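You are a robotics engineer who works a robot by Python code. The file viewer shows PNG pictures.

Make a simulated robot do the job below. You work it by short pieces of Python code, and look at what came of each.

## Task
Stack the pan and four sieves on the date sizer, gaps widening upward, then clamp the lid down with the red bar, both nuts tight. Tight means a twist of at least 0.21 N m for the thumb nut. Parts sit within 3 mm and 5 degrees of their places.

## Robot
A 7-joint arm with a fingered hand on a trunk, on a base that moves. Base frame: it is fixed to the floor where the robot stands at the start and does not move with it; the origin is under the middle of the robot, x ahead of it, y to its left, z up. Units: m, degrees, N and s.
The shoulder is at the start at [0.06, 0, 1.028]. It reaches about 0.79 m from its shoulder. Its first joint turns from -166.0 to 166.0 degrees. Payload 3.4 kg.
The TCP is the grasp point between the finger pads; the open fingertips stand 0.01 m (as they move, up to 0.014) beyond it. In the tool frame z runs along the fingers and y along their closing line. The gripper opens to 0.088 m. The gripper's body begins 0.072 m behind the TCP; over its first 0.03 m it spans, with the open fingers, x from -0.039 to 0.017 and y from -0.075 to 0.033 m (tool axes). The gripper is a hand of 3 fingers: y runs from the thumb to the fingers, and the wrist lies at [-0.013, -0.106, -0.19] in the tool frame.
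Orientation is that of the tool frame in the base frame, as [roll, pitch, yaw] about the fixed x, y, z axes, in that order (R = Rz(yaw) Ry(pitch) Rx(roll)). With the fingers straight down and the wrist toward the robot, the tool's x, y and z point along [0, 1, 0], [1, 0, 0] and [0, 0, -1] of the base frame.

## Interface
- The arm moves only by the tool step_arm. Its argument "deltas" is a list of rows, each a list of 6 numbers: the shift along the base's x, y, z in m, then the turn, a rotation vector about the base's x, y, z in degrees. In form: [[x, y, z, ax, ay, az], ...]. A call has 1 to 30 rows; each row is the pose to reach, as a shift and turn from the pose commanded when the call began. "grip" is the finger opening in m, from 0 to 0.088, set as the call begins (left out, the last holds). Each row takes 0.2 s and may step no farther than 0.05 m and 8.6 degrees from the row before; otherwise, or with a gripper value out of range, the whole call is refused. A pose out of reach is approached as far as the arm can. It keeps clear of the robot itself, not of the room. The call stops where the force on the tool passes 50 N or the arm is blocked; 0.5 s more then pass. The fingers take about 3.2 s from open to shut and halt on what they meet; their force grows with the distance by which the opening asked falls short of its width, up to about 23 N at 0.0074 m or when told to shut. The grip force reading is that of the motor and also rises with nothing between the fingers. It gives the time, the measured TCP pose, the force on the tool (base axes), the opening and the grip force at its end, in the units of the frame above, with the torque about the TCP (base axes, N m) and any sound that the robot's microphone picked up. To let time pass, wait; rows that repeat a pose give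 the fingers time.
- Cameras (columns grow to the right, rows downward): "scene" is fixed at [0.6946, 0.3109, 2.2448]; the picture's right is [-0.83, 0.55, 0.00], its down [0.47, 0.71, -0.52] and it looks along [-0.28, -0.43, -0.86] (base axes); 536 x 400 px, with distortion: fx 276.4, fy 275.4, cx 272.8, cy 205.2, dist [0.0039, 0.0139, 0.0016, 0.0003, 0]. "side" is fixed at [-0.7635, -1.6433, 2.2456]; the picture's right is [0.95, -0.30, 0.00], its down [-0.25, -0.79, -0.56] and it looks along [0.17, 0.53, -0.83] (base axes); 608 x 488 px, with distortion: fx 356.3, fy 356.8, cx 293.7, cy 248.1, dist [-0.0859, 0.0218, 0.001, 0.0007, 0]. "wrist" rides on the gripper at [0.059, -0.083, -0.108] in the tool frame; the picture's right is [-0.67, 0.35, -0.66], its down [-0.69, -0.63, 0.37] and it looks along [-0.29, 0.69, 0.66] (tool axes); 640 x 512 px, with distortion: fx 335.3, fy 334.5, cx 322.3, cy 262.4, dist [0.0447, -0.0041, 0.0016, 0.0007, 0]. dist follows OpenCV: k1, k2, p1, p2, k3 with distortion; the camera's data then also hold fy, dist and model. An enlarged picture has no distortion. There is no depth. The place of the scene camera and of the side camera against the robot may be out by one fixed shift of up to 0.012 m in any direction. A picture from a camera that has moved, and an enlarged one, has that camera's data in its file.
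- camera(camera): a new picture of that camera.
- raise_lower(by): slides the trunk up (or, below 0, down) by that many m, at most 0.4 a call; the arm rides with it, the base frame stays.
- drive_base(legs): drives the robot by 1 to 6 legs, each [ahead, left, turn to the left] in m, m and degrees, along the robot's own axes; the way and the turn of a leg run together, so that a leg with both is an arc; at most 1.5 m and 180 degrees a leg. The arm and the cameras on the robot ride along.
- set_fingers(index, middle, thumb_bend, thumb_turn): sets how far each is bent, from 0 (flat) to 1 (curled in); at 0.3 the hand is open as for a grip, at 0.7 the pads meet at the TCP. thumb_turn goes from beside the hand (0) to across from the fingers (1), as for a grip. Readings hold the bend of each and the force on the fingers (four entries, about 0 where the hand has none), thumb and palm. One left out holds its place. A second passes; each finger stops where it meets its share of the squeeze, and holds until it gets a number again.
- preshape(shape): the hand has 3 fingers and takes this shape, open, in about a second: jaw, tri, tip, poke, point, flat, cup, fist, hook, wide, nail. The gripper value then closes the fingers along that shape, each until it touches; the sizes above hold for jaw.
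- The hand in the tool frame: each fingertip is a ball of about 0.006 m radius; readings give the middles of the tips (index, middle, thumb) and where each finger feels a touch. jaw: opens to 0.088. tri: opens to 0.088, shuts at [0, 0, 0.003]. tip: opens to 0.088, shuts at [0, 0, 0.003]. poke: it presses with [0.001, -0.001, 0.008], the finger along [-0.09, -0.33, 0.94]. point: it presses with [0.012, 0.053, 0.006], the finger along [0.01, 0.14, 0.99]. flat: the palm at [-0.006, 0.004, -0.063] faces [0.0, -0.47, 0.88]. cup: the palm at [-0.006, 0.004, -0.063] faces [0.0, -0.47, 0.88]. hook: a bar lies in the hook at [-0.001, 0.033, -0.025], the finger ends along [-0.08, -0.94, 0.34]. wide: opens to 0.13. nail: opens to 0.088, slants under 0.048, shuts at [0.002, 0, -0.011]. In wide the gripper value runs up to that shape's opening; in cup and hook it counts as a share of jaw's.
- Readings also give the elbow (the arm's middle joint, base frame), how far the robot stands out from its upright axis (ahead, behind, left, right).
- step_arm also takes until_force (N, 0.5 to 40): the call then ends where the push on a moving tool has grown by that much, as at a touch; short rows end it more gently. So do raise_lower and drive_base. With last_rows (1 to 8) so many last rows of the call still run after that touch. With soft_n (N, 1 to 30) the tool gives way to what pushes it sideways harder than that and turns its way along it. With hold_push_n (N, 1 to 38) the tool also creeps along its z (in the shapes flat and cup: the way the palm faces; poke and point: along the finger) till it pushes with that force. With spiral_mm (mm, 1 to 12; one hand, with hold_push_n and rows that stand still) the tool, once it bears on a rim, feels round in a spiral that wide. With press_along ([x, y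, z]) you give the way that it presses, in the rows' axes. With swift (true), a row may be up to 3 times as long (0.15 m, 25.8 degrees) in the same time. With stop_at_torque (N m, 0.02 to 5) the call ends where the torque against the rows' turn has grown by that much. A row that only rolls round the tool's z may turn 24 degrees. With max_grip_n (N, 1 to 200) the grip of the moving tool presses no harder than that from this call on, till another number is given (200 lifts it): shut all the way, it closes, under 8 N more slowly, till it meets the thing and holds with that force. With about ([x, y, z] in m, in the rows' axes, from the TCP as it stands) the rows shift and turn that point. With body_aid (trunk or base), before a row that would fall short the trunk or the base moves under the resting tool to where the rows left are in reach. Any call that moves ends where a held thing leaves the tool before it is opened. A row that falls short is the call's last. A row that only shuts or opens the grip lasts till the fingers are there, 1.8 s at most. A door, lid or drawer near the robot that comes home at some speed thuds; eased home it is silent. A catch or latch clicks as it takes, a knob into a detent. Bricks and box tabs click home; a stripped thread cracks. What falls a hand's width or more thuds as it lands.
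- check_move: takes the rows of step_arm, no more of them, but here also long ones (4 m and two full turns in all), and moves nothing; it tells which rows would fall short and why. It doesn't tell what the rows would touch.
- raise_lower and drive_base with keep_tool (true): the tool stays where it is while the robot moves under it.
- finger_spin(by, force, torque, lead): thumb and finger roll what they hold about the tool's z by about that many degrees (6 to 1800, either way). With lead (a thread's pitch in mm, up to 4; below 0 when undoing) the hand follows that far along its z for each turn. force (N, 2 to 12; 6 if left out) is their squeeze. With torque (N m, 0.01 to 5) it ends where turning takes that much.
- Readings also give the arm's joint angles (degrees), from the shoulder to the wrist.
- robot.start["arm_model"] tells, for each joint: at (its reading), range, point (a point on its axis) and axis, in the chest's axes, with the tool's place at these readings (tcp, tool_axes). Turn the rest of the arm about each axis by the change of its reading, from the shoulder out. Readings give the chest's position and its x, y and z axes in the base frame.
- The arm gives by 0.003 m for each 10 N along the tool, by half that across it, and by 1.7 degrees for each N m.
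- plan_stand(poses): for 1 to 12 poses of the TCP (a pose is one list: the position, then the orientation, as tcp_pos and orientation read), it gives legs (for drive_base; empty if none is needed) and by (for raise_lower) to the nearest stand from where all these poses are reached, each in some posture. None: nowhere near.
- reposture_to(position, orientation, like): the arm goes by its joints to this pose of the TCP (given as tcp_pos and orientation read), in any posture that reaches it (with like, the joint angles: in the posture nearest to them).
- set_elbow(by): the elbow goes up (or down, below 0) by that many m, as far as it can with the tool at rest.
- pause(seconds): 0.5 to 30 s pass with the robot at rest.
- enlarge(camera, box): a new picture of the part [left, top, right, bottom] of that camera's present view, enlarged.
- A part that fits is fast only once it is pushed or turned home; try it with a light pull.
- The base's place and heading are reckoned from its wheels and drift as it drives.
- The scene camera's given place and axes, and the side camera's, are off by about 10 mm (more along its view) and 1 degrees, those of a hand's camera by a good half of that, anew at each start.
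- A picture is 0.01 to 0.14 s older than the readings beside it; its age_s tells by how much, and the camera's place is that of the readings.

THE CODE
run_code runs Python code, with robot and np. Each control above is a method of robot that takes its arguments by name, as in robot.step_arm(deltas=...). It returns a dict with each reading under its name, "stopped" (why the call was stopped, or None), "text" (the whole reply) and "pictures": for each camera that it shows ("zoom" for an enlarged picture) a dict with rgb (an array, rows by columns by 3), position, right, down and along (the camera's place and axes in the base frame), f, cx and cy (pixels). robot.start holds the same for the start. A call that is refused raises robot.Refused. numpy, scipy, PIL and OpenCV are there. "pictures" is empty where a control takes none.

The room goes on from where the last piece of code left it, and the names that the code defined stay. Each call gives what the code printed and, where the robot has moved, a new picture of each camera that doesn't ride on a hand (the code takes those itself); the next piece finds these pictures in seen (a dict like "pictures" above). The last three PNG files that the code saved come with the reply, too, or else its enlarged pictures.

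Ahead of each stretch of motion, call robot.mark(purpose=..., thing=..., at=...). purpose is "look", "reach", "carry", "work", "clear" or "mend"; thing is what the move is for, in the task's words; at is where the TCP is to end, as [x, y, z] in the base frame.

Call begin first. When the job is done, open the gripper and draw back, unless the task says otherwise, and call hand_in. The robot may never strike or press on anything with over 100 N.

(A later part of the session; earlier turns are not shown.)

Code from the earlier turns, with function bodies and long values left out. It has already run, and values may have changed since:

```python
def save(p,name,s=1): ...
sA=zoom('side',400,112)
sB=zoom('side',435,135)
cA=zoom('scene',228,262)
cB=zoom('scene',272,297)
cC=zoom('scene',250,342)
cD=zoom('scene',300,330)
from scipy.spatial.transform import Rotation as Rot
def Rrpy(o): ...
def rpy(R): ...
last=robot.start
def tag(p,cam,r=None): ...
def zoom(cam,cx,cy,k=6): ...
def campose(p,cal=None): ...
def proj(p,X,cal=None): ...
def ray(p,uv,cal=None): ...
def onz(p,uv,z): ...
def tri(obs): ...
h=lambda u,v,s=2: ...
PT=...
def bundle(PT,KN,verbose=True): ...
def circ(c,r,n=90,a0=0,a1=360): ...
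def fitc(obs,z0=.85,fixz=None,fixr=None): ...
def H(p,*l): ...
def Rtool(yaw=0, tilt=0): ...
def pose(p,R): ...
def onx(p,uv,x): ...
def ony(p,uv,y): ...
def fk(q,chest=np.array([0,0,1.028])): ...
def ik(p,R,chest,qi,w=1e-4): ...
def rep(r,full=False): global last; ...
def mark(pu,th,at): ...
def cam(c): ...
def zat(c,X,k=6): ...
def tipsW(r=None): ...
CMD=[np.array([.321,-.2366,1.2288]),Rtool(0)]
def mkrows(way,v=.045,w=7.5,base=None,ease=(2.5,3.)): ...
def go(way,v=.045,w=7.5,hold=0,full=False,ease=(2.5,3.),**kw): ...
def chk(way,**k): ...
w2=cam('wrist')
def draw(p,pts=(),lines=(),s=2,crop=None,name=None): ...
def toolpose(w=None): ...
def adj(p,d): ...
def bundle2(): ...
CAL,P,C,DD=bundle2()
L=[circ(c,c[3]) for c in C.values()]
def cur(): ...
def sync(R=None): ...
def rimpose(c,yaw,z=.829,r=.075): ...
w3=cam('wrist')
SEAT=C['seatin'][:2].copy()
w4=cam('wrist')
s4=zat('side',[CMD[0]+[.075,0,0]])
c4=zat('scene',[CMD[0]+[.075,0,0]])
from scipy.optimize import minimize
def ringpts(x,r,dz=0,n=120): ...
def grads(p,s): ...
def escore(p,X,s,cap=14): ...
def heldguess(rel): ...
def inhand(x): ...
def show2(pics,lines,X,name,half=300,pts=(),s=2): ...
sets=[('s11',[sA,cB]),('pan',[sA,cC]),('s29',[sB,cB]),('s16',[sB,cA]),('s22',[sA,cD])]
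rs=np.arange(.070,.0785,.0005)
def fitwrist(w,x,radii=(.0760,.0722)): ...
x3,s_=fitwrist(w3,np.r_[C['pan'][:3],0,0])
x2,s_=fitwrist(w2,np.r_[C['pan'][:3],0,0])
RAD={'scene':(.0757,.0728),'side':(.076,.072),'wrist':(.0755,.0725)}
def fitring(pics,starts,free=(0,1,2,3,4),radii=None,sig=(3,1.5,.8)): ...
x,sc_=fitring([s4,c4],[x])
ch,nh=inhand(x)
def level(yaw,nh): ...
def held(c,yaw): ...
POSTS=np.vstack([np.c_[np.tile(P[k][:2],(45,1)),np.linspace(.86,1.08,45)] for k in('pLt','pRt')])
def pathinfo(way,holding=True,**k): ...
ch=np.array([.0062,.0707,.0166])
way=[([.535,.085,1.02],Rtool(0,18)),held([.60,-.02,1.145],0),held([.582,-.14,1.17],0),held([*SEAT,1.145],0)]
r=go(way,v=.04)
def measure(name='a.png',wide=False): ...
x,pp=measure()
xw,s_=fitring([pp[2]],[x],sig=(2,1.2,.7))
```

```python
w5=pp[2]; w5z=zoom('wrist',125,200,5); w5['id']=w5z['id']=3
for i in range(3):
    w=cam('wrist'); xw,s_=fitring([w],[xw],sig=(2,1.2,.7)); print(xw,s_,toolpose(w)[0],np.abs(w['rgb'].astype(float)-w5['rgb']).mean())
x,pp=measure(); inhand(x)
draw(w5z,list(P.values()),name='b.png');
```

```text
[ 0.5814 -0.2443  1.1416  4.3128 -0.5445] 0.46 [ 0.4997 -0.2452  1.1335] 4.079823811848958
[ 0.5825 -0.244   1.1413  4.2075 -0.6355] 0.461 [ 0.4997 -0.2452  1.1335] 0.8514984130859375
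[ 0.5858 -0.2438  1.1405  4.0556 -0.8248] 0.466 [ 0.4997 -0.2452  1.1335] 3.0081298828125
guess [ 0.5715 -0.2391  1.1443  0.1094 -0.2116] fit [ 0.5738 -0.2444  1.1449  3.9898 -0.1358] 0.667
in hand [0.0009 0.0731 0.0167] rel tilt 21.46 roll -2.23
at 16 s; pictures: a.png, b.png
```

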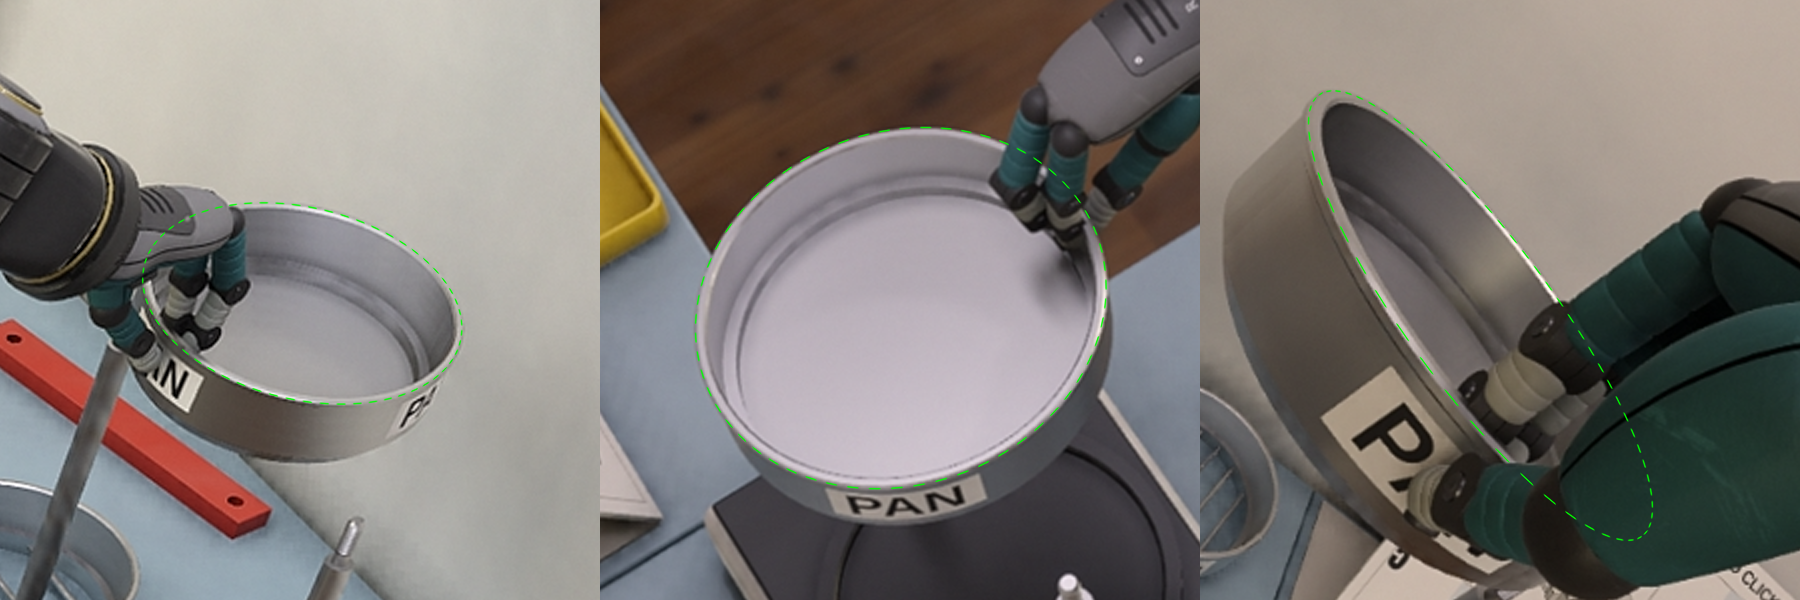

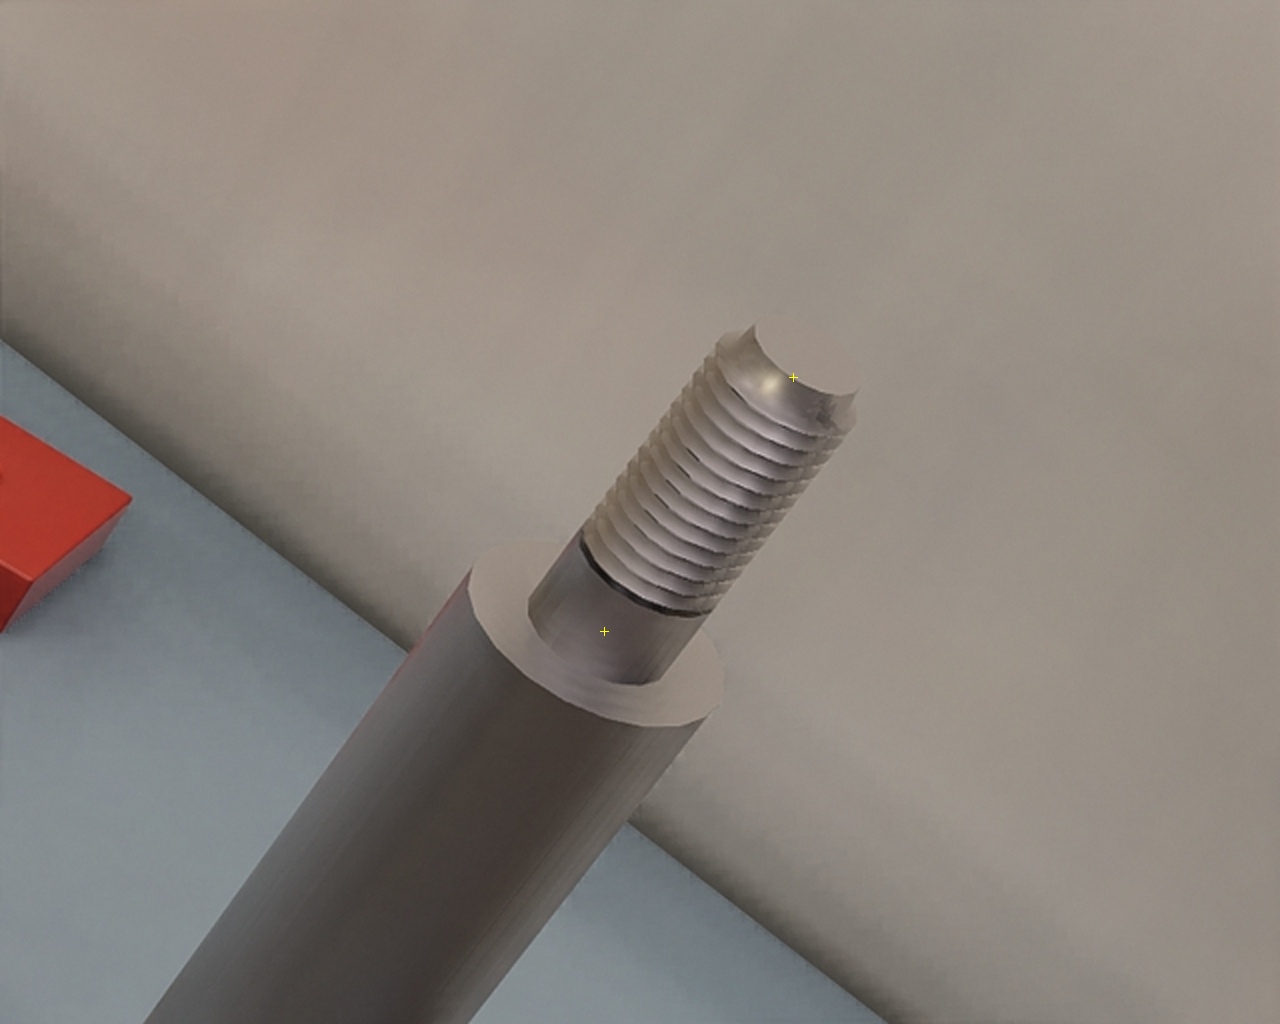

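```python
PT['pLt'].append((w5z,h(806,354))); PT['pLs'].append((w5z,h(597,632)))
ch,nh=inhand(x); CMD[0]=CMD[0]+[0,-.0026,-.0005]
way=[held([*SEAT,1.11],0),held([*SEAT,.918],0)]
r=go(way,v=.035); print(r['elbow'],r['fingertips'],r['finger forces']); print(toolpose()[0],CMD[0])
x,pp=measure(); inhand(x); draw(pp[2],list(P.values()),L,name='b.png'); print(SEAT)
```

```text
in hand [0.0009 0.0731 0.0167] rel tilt 21.46 roll -2.23
t 17.8 stop None p [0.4996, -0.2378, 0.9067] o [158.5, 2.3, 90.1] F [-0.2, 0.2, -2.6] T [0.0, 0.15, 0.02] gap 0.0 gf 23.3 q [92.6, 13.0, 36.5, 133.6, 93.3, 38.8, -140.7] {}
[0.1889, -0.0855, 1.2757] [[0.0052, 0.0035, 0.0036], [-0.0091, 0.0037, 0.0022], [0.001, -0.0073, 0.0015]] [15.9, 8.3, 0.0, 0.1, 23.6, 0.1]
[ 0.4983 -0.2373  0.9065] [ 0.4981 -0.2377  0.9069]
guess [ 0.5724 -0.2357  0.9177  0.0345 -0.0923] fit [ 0.5706 -0.2417  0.9187 -0.677  -0.9327] 0.727
in hand [-0.0051  0.0717  0.0154] rel tilt 20.62 roll -1.52
[ 0.5722 -0.2364]
at 18 s; pictures: scene, side, a.png, b.png
```

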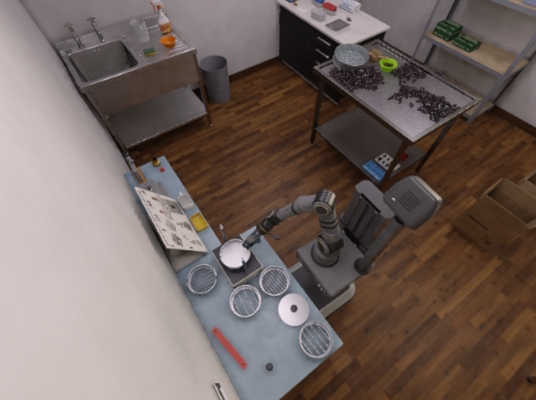

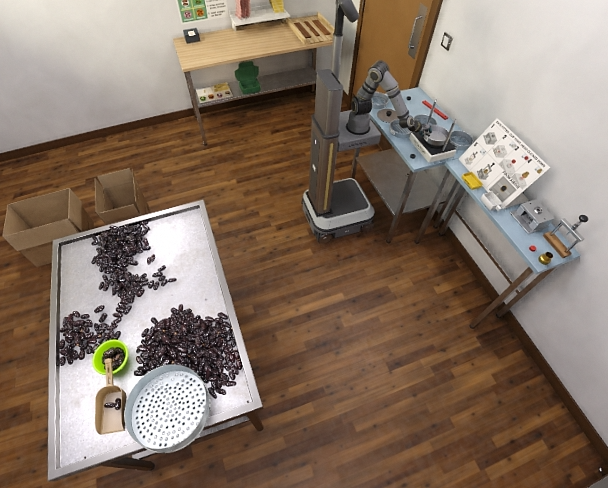

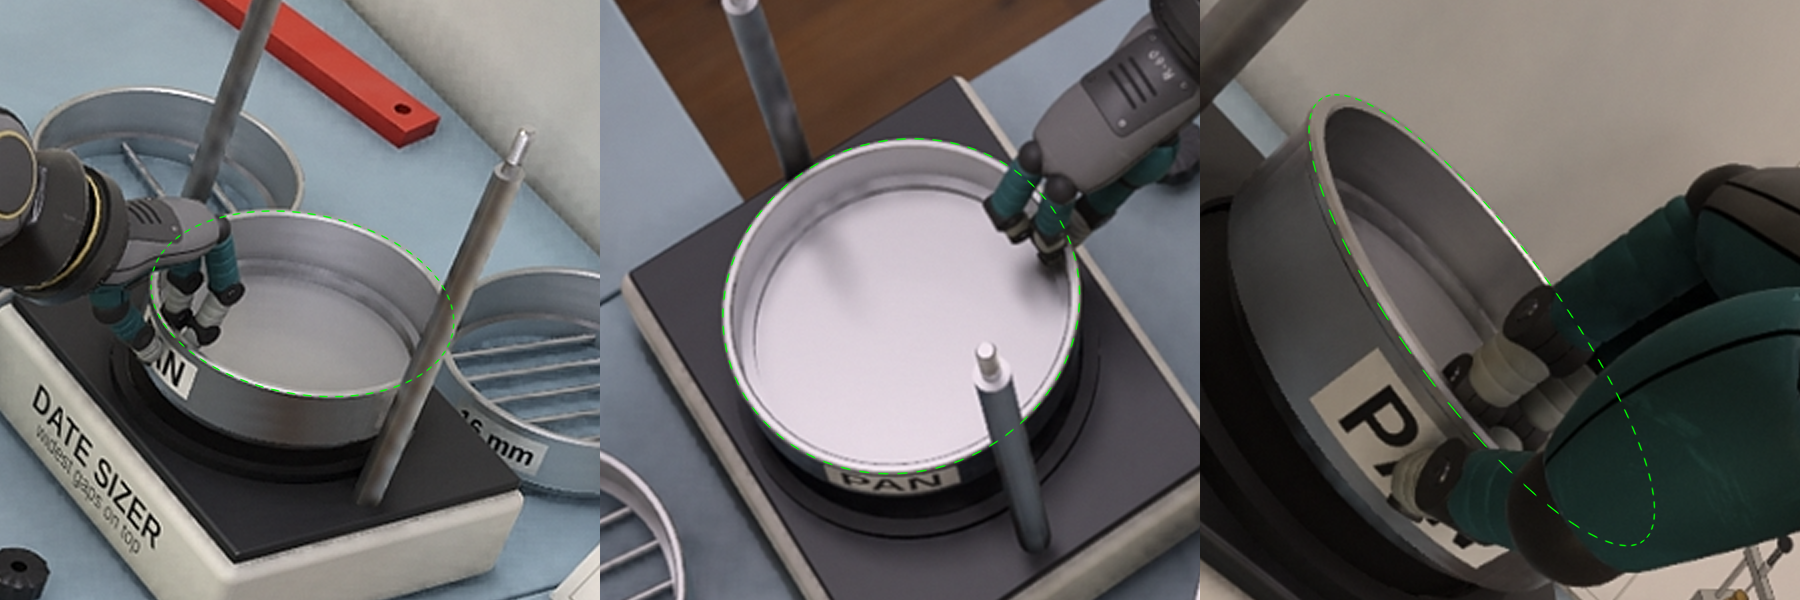

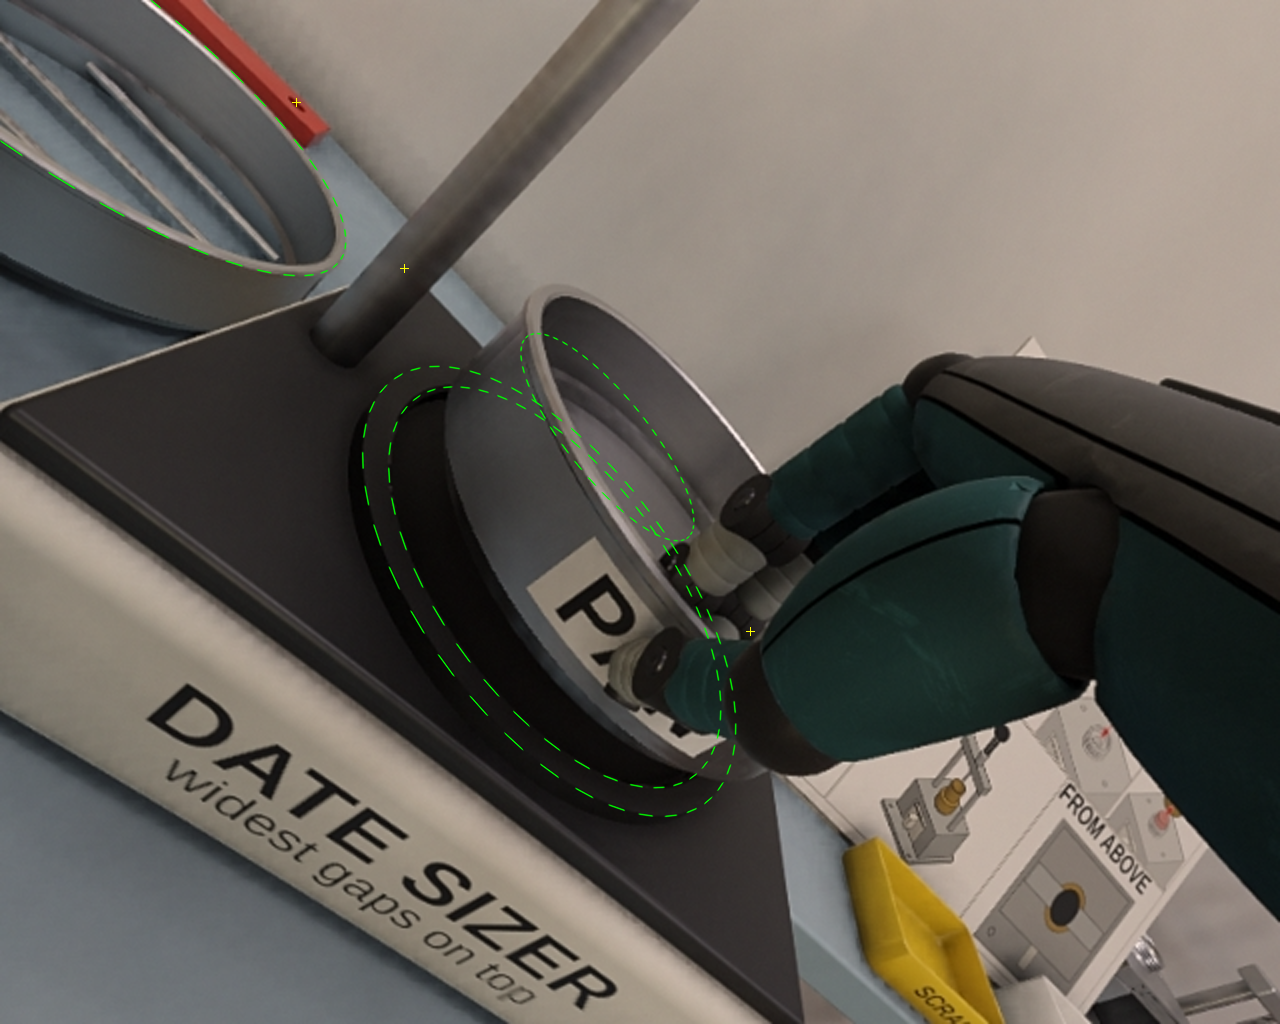

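```python
def bottom(x,d=.04): return x[:3]-d*Rot.from_rotvec([x[3],x[4],0],degrees=True).apply([0,0,1])
ch,nh=inhand(x)
d=np.r_[SEAT,.8715]-bottom(x); print(d)
r=go([(CMD[0]+d,CMD[1])],v=.006,ease=(1.5,1.5)); print(r['fingertips'],r['finger forces']); print(toolpose()[0],CMD[0])
x,pp=measure(); inhand(x); print(bottom(x),SEAT)
```

```text
in hand [-0.0051  0.0717  0.0154] rel tilt 20.62 roll -1.52
[ 0.0009  0.0058 -0.0072]
t 18.9 stop None p [0.5006, -0.2324, 0.8996] o [158.5, 2.2, 90.0] F [-0.4, 0.4, -1.7] T [-0.02, 0.19, 0.02] gap 0.0002 gf 22.7 q [92.0, 14.0, 36.6, 134.5, 95.7, 38.0, -143.5] {}
[[0.0045, 0.0038, 0.0027], [-0.0071, 0.0044, 0.0025], [-0.0005, -0.0068, 0.0026]] [14.8, 9.7, 0.0, 0.0, 25.2, 0.0]
[ 0.5008 -0.2324  0.8993] [ 0.499  -0.232   0.8997]
guess [ 0.5732 -0.2369  0.9115 -0.5635 -0.9135] fit [ 0.5728 -0.2274  0.909  -1.4199  0.4696] 0.75
in hand [0.0045 0.0705 0.0173] rel tilt 22.01 roll -0.66
[ 0.5724 -0.2284  0.869 ] [ 0.5722 -0.2364]
at 19 s; pictures: scene, side, a.png
```

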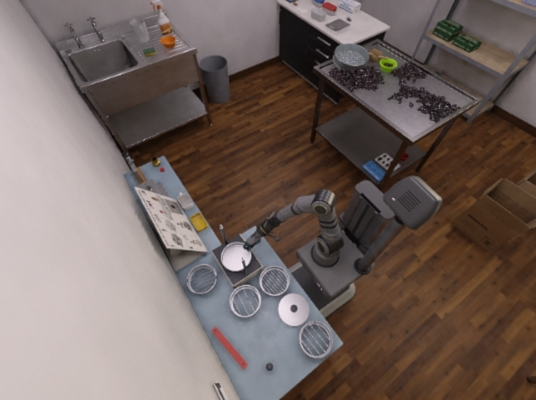

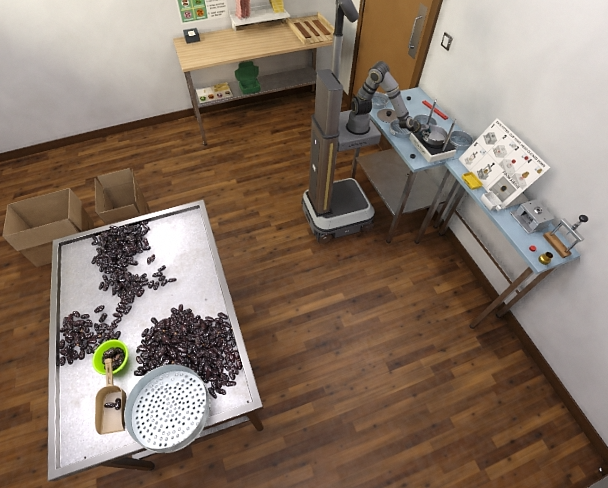

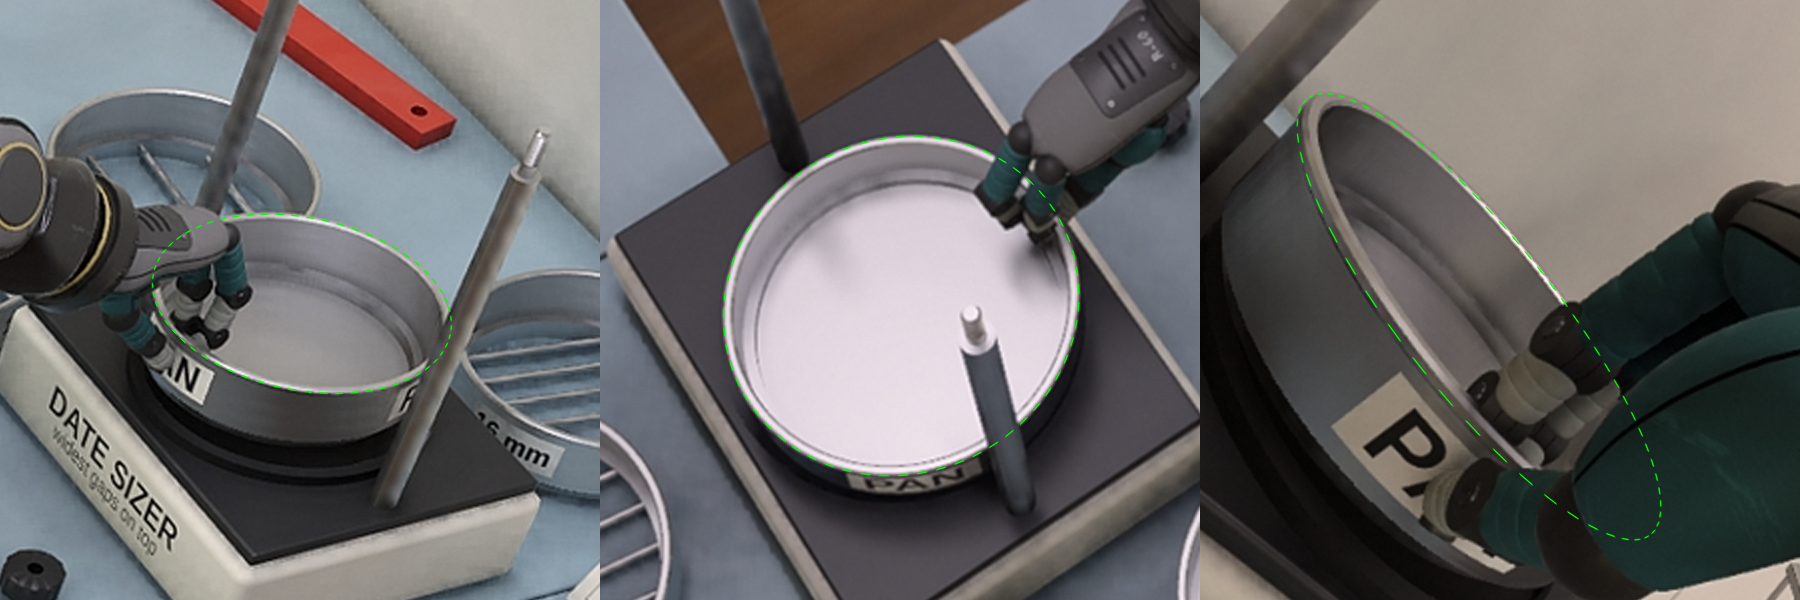

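```python
t,_=toolpose()
d=np.array([0,SEAT[1]-.0012-t[1],0])
p1=CMD[0]+d
r=go([(p1+[0,0,-.0005],CMD[1]),(p1+[0,0,-.0115],CMD[1])],v=.0025,ease=(1,1),until_force=5,full=True); print(toolpose()[0],CMD[0])
ch=np.array([0,.0712,.0165])
x,pp=measure(); inhand(x); print(bottom(x),SEAT); save(pp[2],'b.png',2)
```

```text
t: 20.7
tcp_pos: [0.5015, -0.2379, 0.8901]
orientation: [158.4, 2.3, 90.1]
ft_force: [0.0, -0.3, 2.7]
torque: [0.04, 0.18, -0.04]
finger_gap: 0.0004
gripper_force: 22.5
shape: jaw
bend: [0.7, 0.71, 0.68, 1.0]
finger forces: [16.2, 10.0, 0.1, 0.0, 26.3, 0.0]
fingertips: [[0.006, 0.0046, 0.0038], [-0.0079, 0.0043, 0.0029], [-0.0005, -0.0068, 0.0026]]
touch: [[0.0065, 0.0007, 0.002], [-0.0088, 0.0016, 0.0018], [0.0004, -0.0033, 0.0029]]
joint angles: [91.4, 17.3, 35.8, 133.3, 96.4, 37.2, -146.2]
elbow: [0.1911, -0.1074, 1.2675]
joints allow a turn about the tool's z of: [40.0, -180.0]
trunk travel left (down, up): [-0.501, 0.089]
robot x, y, heading: [0.114, 0.0027, -0.1]
stands out: [0.417, 0.249, 0.238, 0.298]
chest position: [0.1103, -0.001, 1.0268]
chest axes: [[1.0, 0.0023, 0.0009], [-0.0023, 1.0, 0.0], [-0.0009, 0.0, 1.0]]
[ 0.5009 -0.2384  0.8899] [ 0.499  -0.2371  0.8882]
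guess [ 0.5731 -0.2378  0.9008 -0.5842 -1.0656] fit [ 0.5737 -0.2351  0.9005 -0.3675 -0.2844] 0.728
in hand [0.0027 0.0716 0.0169] rel tilt 21.4 roll -1.73
[ 0.5739 -0.2354  0.8605] [ 0.5722 -0.2364]
at 21 s; pictures: scene, side, a.png, b.png
```

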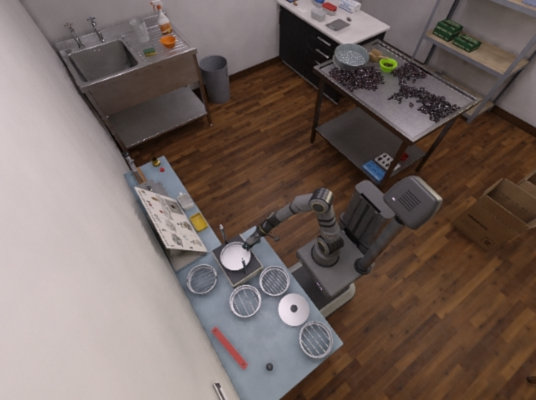

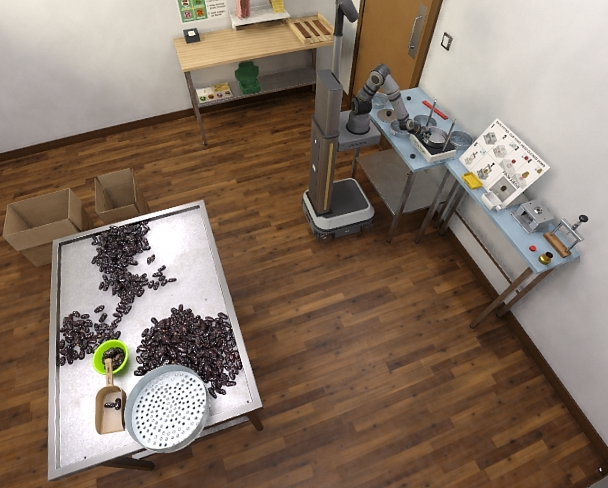

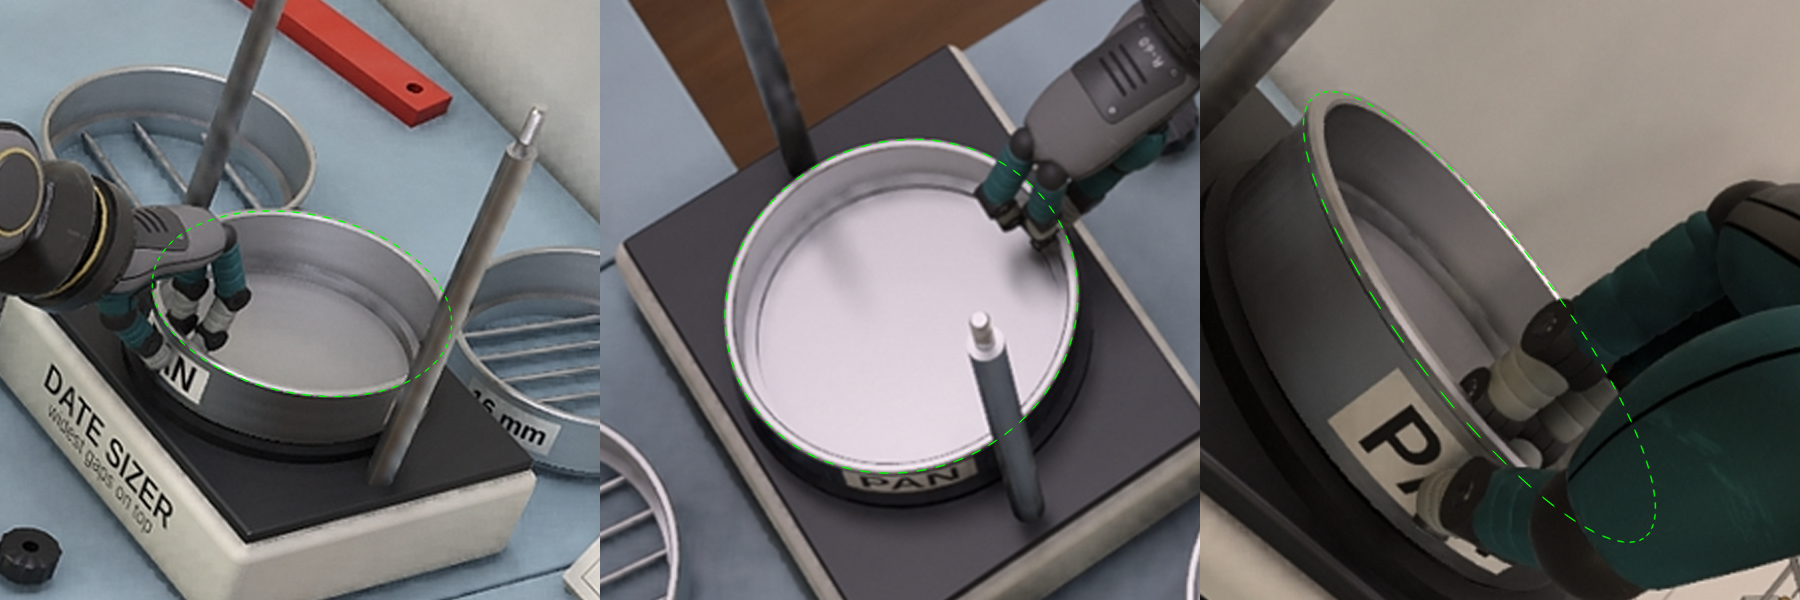

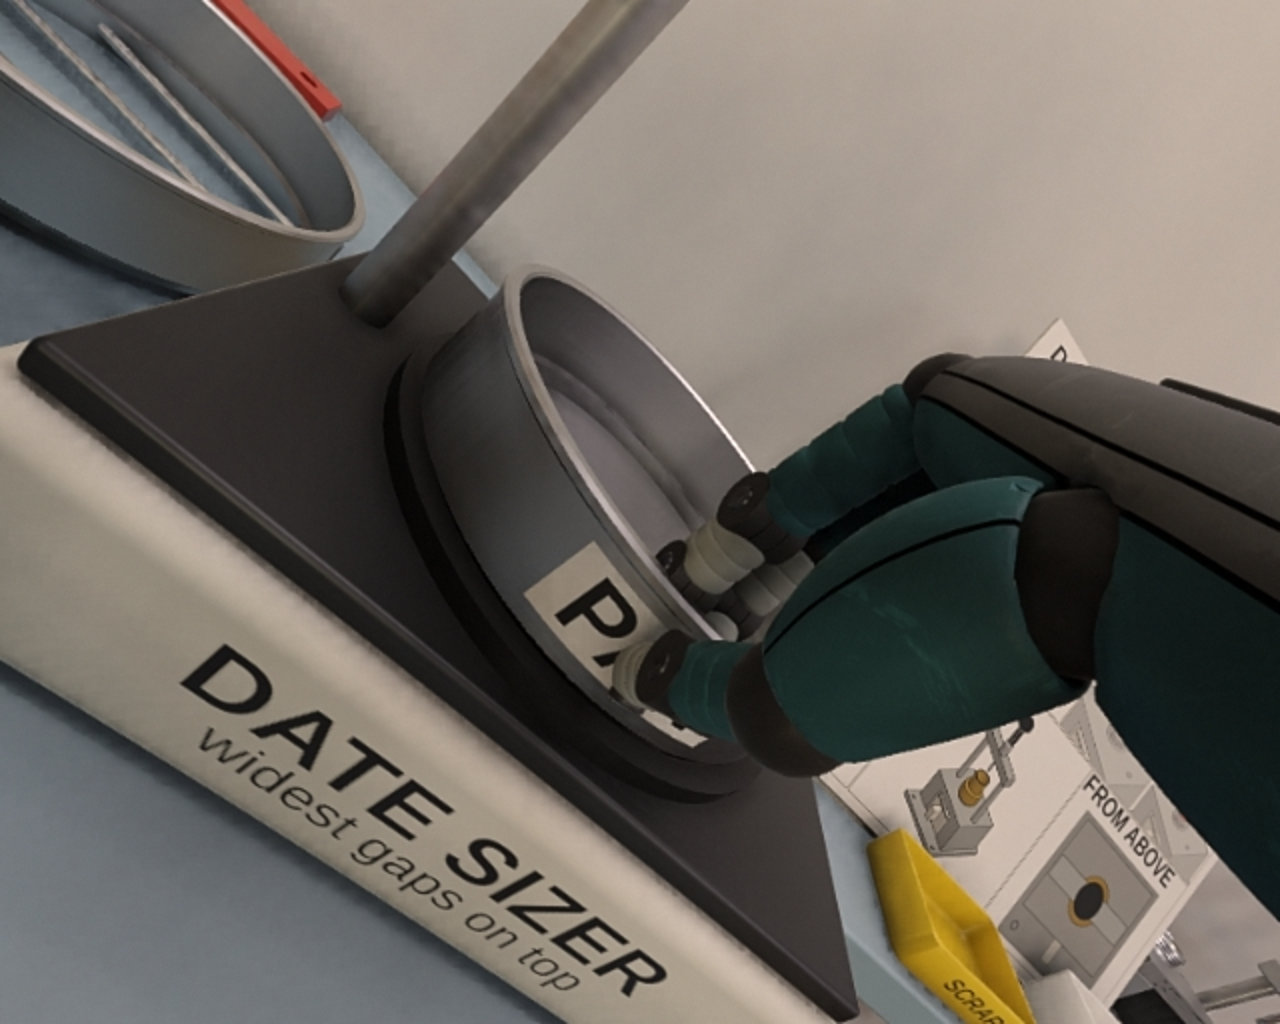

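```python
p1=CMD[0]+[-.0013,-.0008,.0012]
go([(p1,CMD[1])])
mark('clear','pan',p1+[0,0,.05])
go([(p1,CMD[1])],grip=.022)
def seated(z,name='a.png'):
    c=np.r_[SEAT,z]; s_,c_=zat('side',[c]),zat('scene',[c])
    x,sc_=fitring([s_,c_],[np.r_[c,0,0],np.r_[c+[0,0,.004],0,0]],sig=(1.5,.8)); print('rim',x,sc_,'off',x[:2]-SEAT)
    show2([s_,c_],[ringpts(x,.076)],c,name); return x
xp=seated(.9005)
T2=19
gp=rimpose(C['s11'],-72)
way=[(p1+[-.004,0,.045],Rtool(-2,21)),([.475,-.205,1.04],Rtool(-20,20)),([.465,-.12,1.10],Rtool(-48,T2)),([.455,-.02,1.03],Rtool(-68,T2)),(gp+[0,0,.06],Rtool(-72,T2)),(gp+[0,0,.03],Rtool(-72,T2))]
pathinfo(way,holding=False)
```

```text
t 21.3 stop None p [0.4994, -0.2372, 0.8897] o [158.4, 2.3, 90.1] F [1.7, 0.8, 0.9] T [0.05, 0.12, -0.03] gap 0.0005 gf 23.4 q [91.6, 17.1, 35.6, 133.5, 96.1, 37.5, -146.1] {}
t 22.8 stop None p [0.4994, -0.2368, 0.8893] o [158.4, 2.3, 90.1] F [-0.4, -1.0, 0.0] T [0.01, 0.03, 0.02] gap 0.023 gf 0.0 q [91.6, 17.1, 35.6, 133.5, 96.4, 37.5, -146.4] {}
rim [ 0.5726 -0.235   0.9006 -0.2659 -0.0743] 0.734 off [0.0004 0.0013]
tcp | load-post, hand-post, wrist-shoulder
[[ 0.498 -0.238  0.889  9.     0.084  0.291]
 [ 0.496 -0.238  0.907  9.     0.085  0.293]
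 [ 0.493 -0.238  0.941  9.     0.087  0.292]
 [ 0.486 -0.23   0.983  9.     0.085  0.282]
 [ 0.479 -0.216  1.021  9.     0.081  0.271]
 [ 0.474 -0.2    1.047  9.     0.075  0.264]
 [ 0.471 -0.181  1.069  9.     0.069  0.264]
 [ 0.469 -0.16   1.087  9.     0.065  0.269]
 [ 0.467 -0.135  1.098  9.     0.067  0.276]
 [ 0.464 -0.107  1.098  9.     0.074  0.282]
 [ 0.461 -0.075  1.081  9.     0.089  0.283]
 [ 0.458 -0.042  1.054  9.     0.109  0.286]
 [ 0.454 -0.014  1.021  9.     0.129  0.286]
 [ 0.45   0.009  0.984  9.     0.149  0.283]
 [ 0.446  0.026  0.944  9.     0.165  0.281]
 [ 0.443  0.036  0.902  9.     0.174  0.281]
 [ 0.443  0.036  0.873  9.     0.175  0.281]
 [ 0.443  0.036  0.859  9.     0.175  0.282]]
min [9.     0.0649 0.263 ]
17 rows: would fall short: row 15, 16, 17 (row 15: the arm would meet the robot's body; short by 0.022 m and 0.0 degrees; another posture of the arm reaches the last pose; with body_aid the robot looks for a place from which the rows are in reach)
fingertips at the last pose, as now bent (base frame): [[0.454, 0.022, 0.862], [0.441, 0.018, 0.862], [0.439, 0.053, 0.852]]
at 23 s; pictures: scene, side, a.png
```

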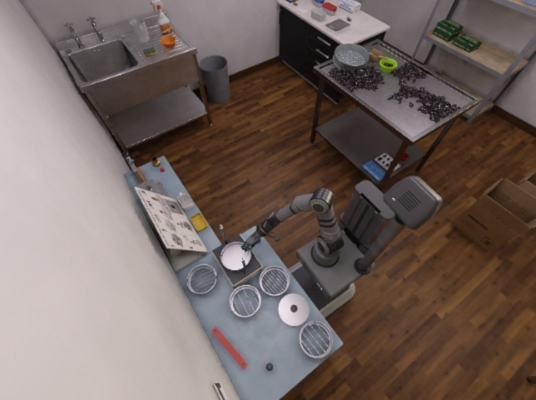

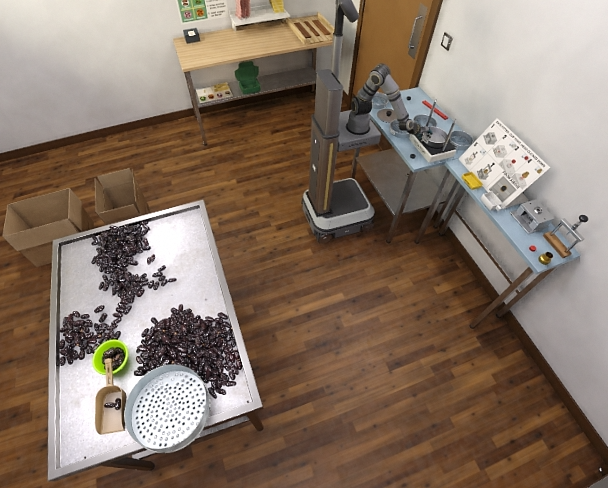

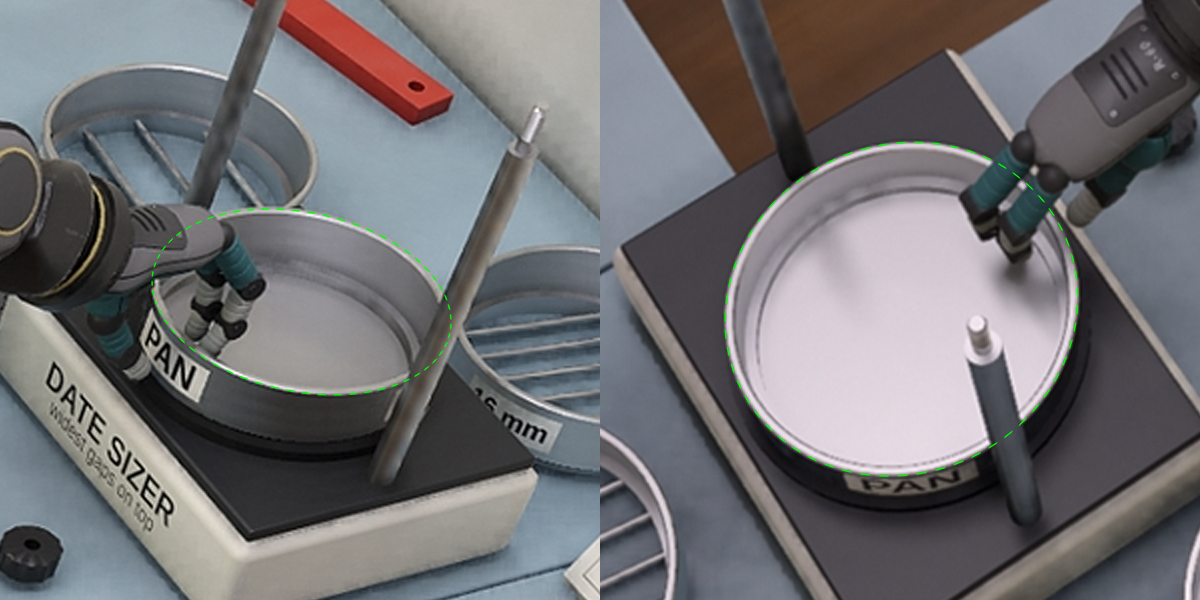

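```python
Y=58
gp=rimpose(C['s11'],Y)
way=[(p1+[-.003,0,.035],Rtool(2,21)),([.475,-.19,.94],Rtool(22,20)),([.44,-.125,.915],Rtool(46,T2)),(gp+[0,0,.035],Rtool(Y,T2)),(gp,Rtool(Y,T2))]
pathinfo(way,holding=False)
```

```text
tcp | load-post, hand-post, wrist-shoulder
[[ 0.498 -0.238  0.889  9.     0.084  0.291]
 [ 0.497 -0.238  0.906  9.     0.085  0.295]
 [ 0.492 -0.235  0.929  9.     0.085  0.306]
 [ 0.486 -0.219  0.936  9.     0.076  0.309]
 [ 0.48  -0.201  0.939  9.     0.068  0.31 ]
 [ 0.472 -0.183  0.94   9.     0.065  0.311]
 [ 0.462 -0.165  0.936  9.     0.068  0.309]
 [ 0.452 -0.146  0.928  9.     0.078  0.305]
 [ 0.442 -0.128  0.917  9.     0.091  0.302]
 [ 0.433 -0.112  0.901  9.     0.099  0.3  ]
 [ 0.425 -0.099  0.87   9.     0.105  0.301]
 [ 0.425 -0.098  0.843  9.     0.106  0.303]
 [ 0.425 -0.098  0.829  9.     0.106  0.305]]
min [9.     0.0646 0.2913]
12 rows: every row is in reach
fingertips at the last pose, as now bent (base frame): [[0.431, -0.081, 0.832], [0.443, -0.088, 0.832], [0.417, -0.112, 0.822]]
at 23 s; pictures: scene, side
```

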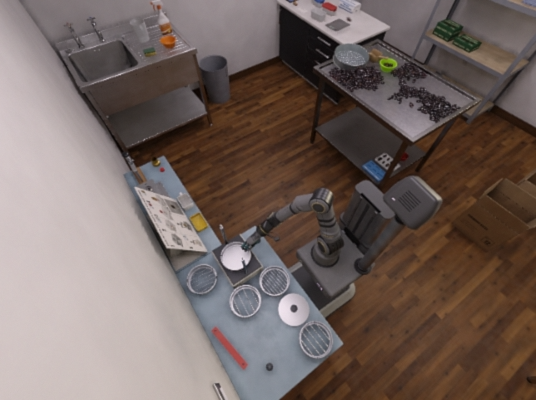

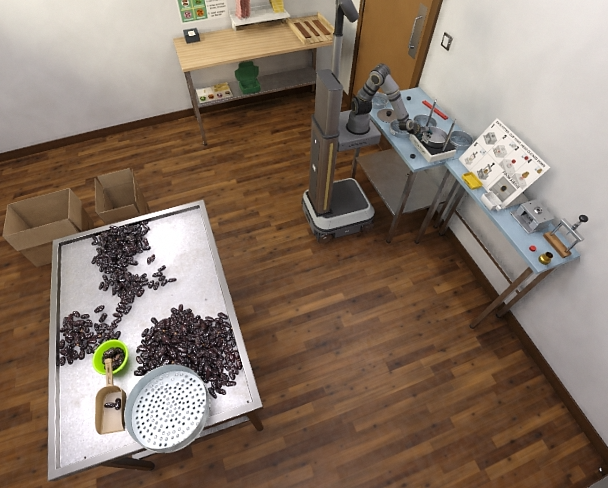

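```python
gp=rimpose(C['s11'],Y,.828,.074)
way=[(p1+[-.002,0,.036],Rtool(2,21)),([.475,-.19,.942],Rtool(22,20)),([.44,-.125,.915],Rtool(46,T2)),(gp+[0,0,.04],Rtool(Y,T2)),(gp,Rtool(Y,T2))]
mark('reach','11 mm sieve',gp)
CMD[0]=CMD[0]+[.001,0,0]
r=go(way,v=.035); t,_=toolpose(); print(t,gp)
if not r['stopped'] and np.linalg.norm(t-gp)<.004:
    r=go([(gp,CMD[1])],grip=0); print(r['fingertips'],r['finger forces'])
ch=Rtool(0,T2).T@[.074,0,.0106]; nh=Rtool(0,T2).T@[0,0,1.]
x,pp=measure(); inhand(x); save(pp[2],'b.png',2); xp=seated(.9005,'c.png')
```

```text
t 25.7 stop None p [0.4258, -0.0979, 0.8295] o [161.1, 0.2, 148.3] F [-0.1, 0.5, -1.0] T [0.03, 0.03, 0.01] gap 0.023 gf 0.1 q [86.0, 31.0, 33.4, 130.5, 42.8, 56.2, -146.4] {}
[ 0.4272 -0.0978  0.828 ] [ 0.4253 -0.0976  0.828 ]
t 27.6 stop None p [0.4249, -0.0971, 0.8301] o [161.3, 0.1, 148.2] F [-0.1, 1.1, 2.7] T [-0.08, 0.06, 0.01] gap 0.0002 gf 23.7 q [86.0, 30.5, 33.5, 130.6, 42.9, 56.1, -146.2] {}
[[0.005, 0.0024, 0.0036], [-0.009, 0.0049, 0.0049], [-0.0031, -0.0061, 0.0021]] [16.8, 10.4, 0.1, 0.1, 26.1, 0.1]
guess [ 0.4653 -0.0349  0.8402 -0.1939  0.1004] fit [ 0.4518 -0.0282  0.8415 -1.785   0.8667] 0.643
in hand [0.015  0.0725 0.0124] rel tilt 20.76 roll 0.19
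rim [ 0.5726 -0.2349  0.9007 -0.1676  0.186 ] 0.822 off [0.0003 0.0014]
at 28 s; pictures: scene, side, a.png, b.png, c.png
```

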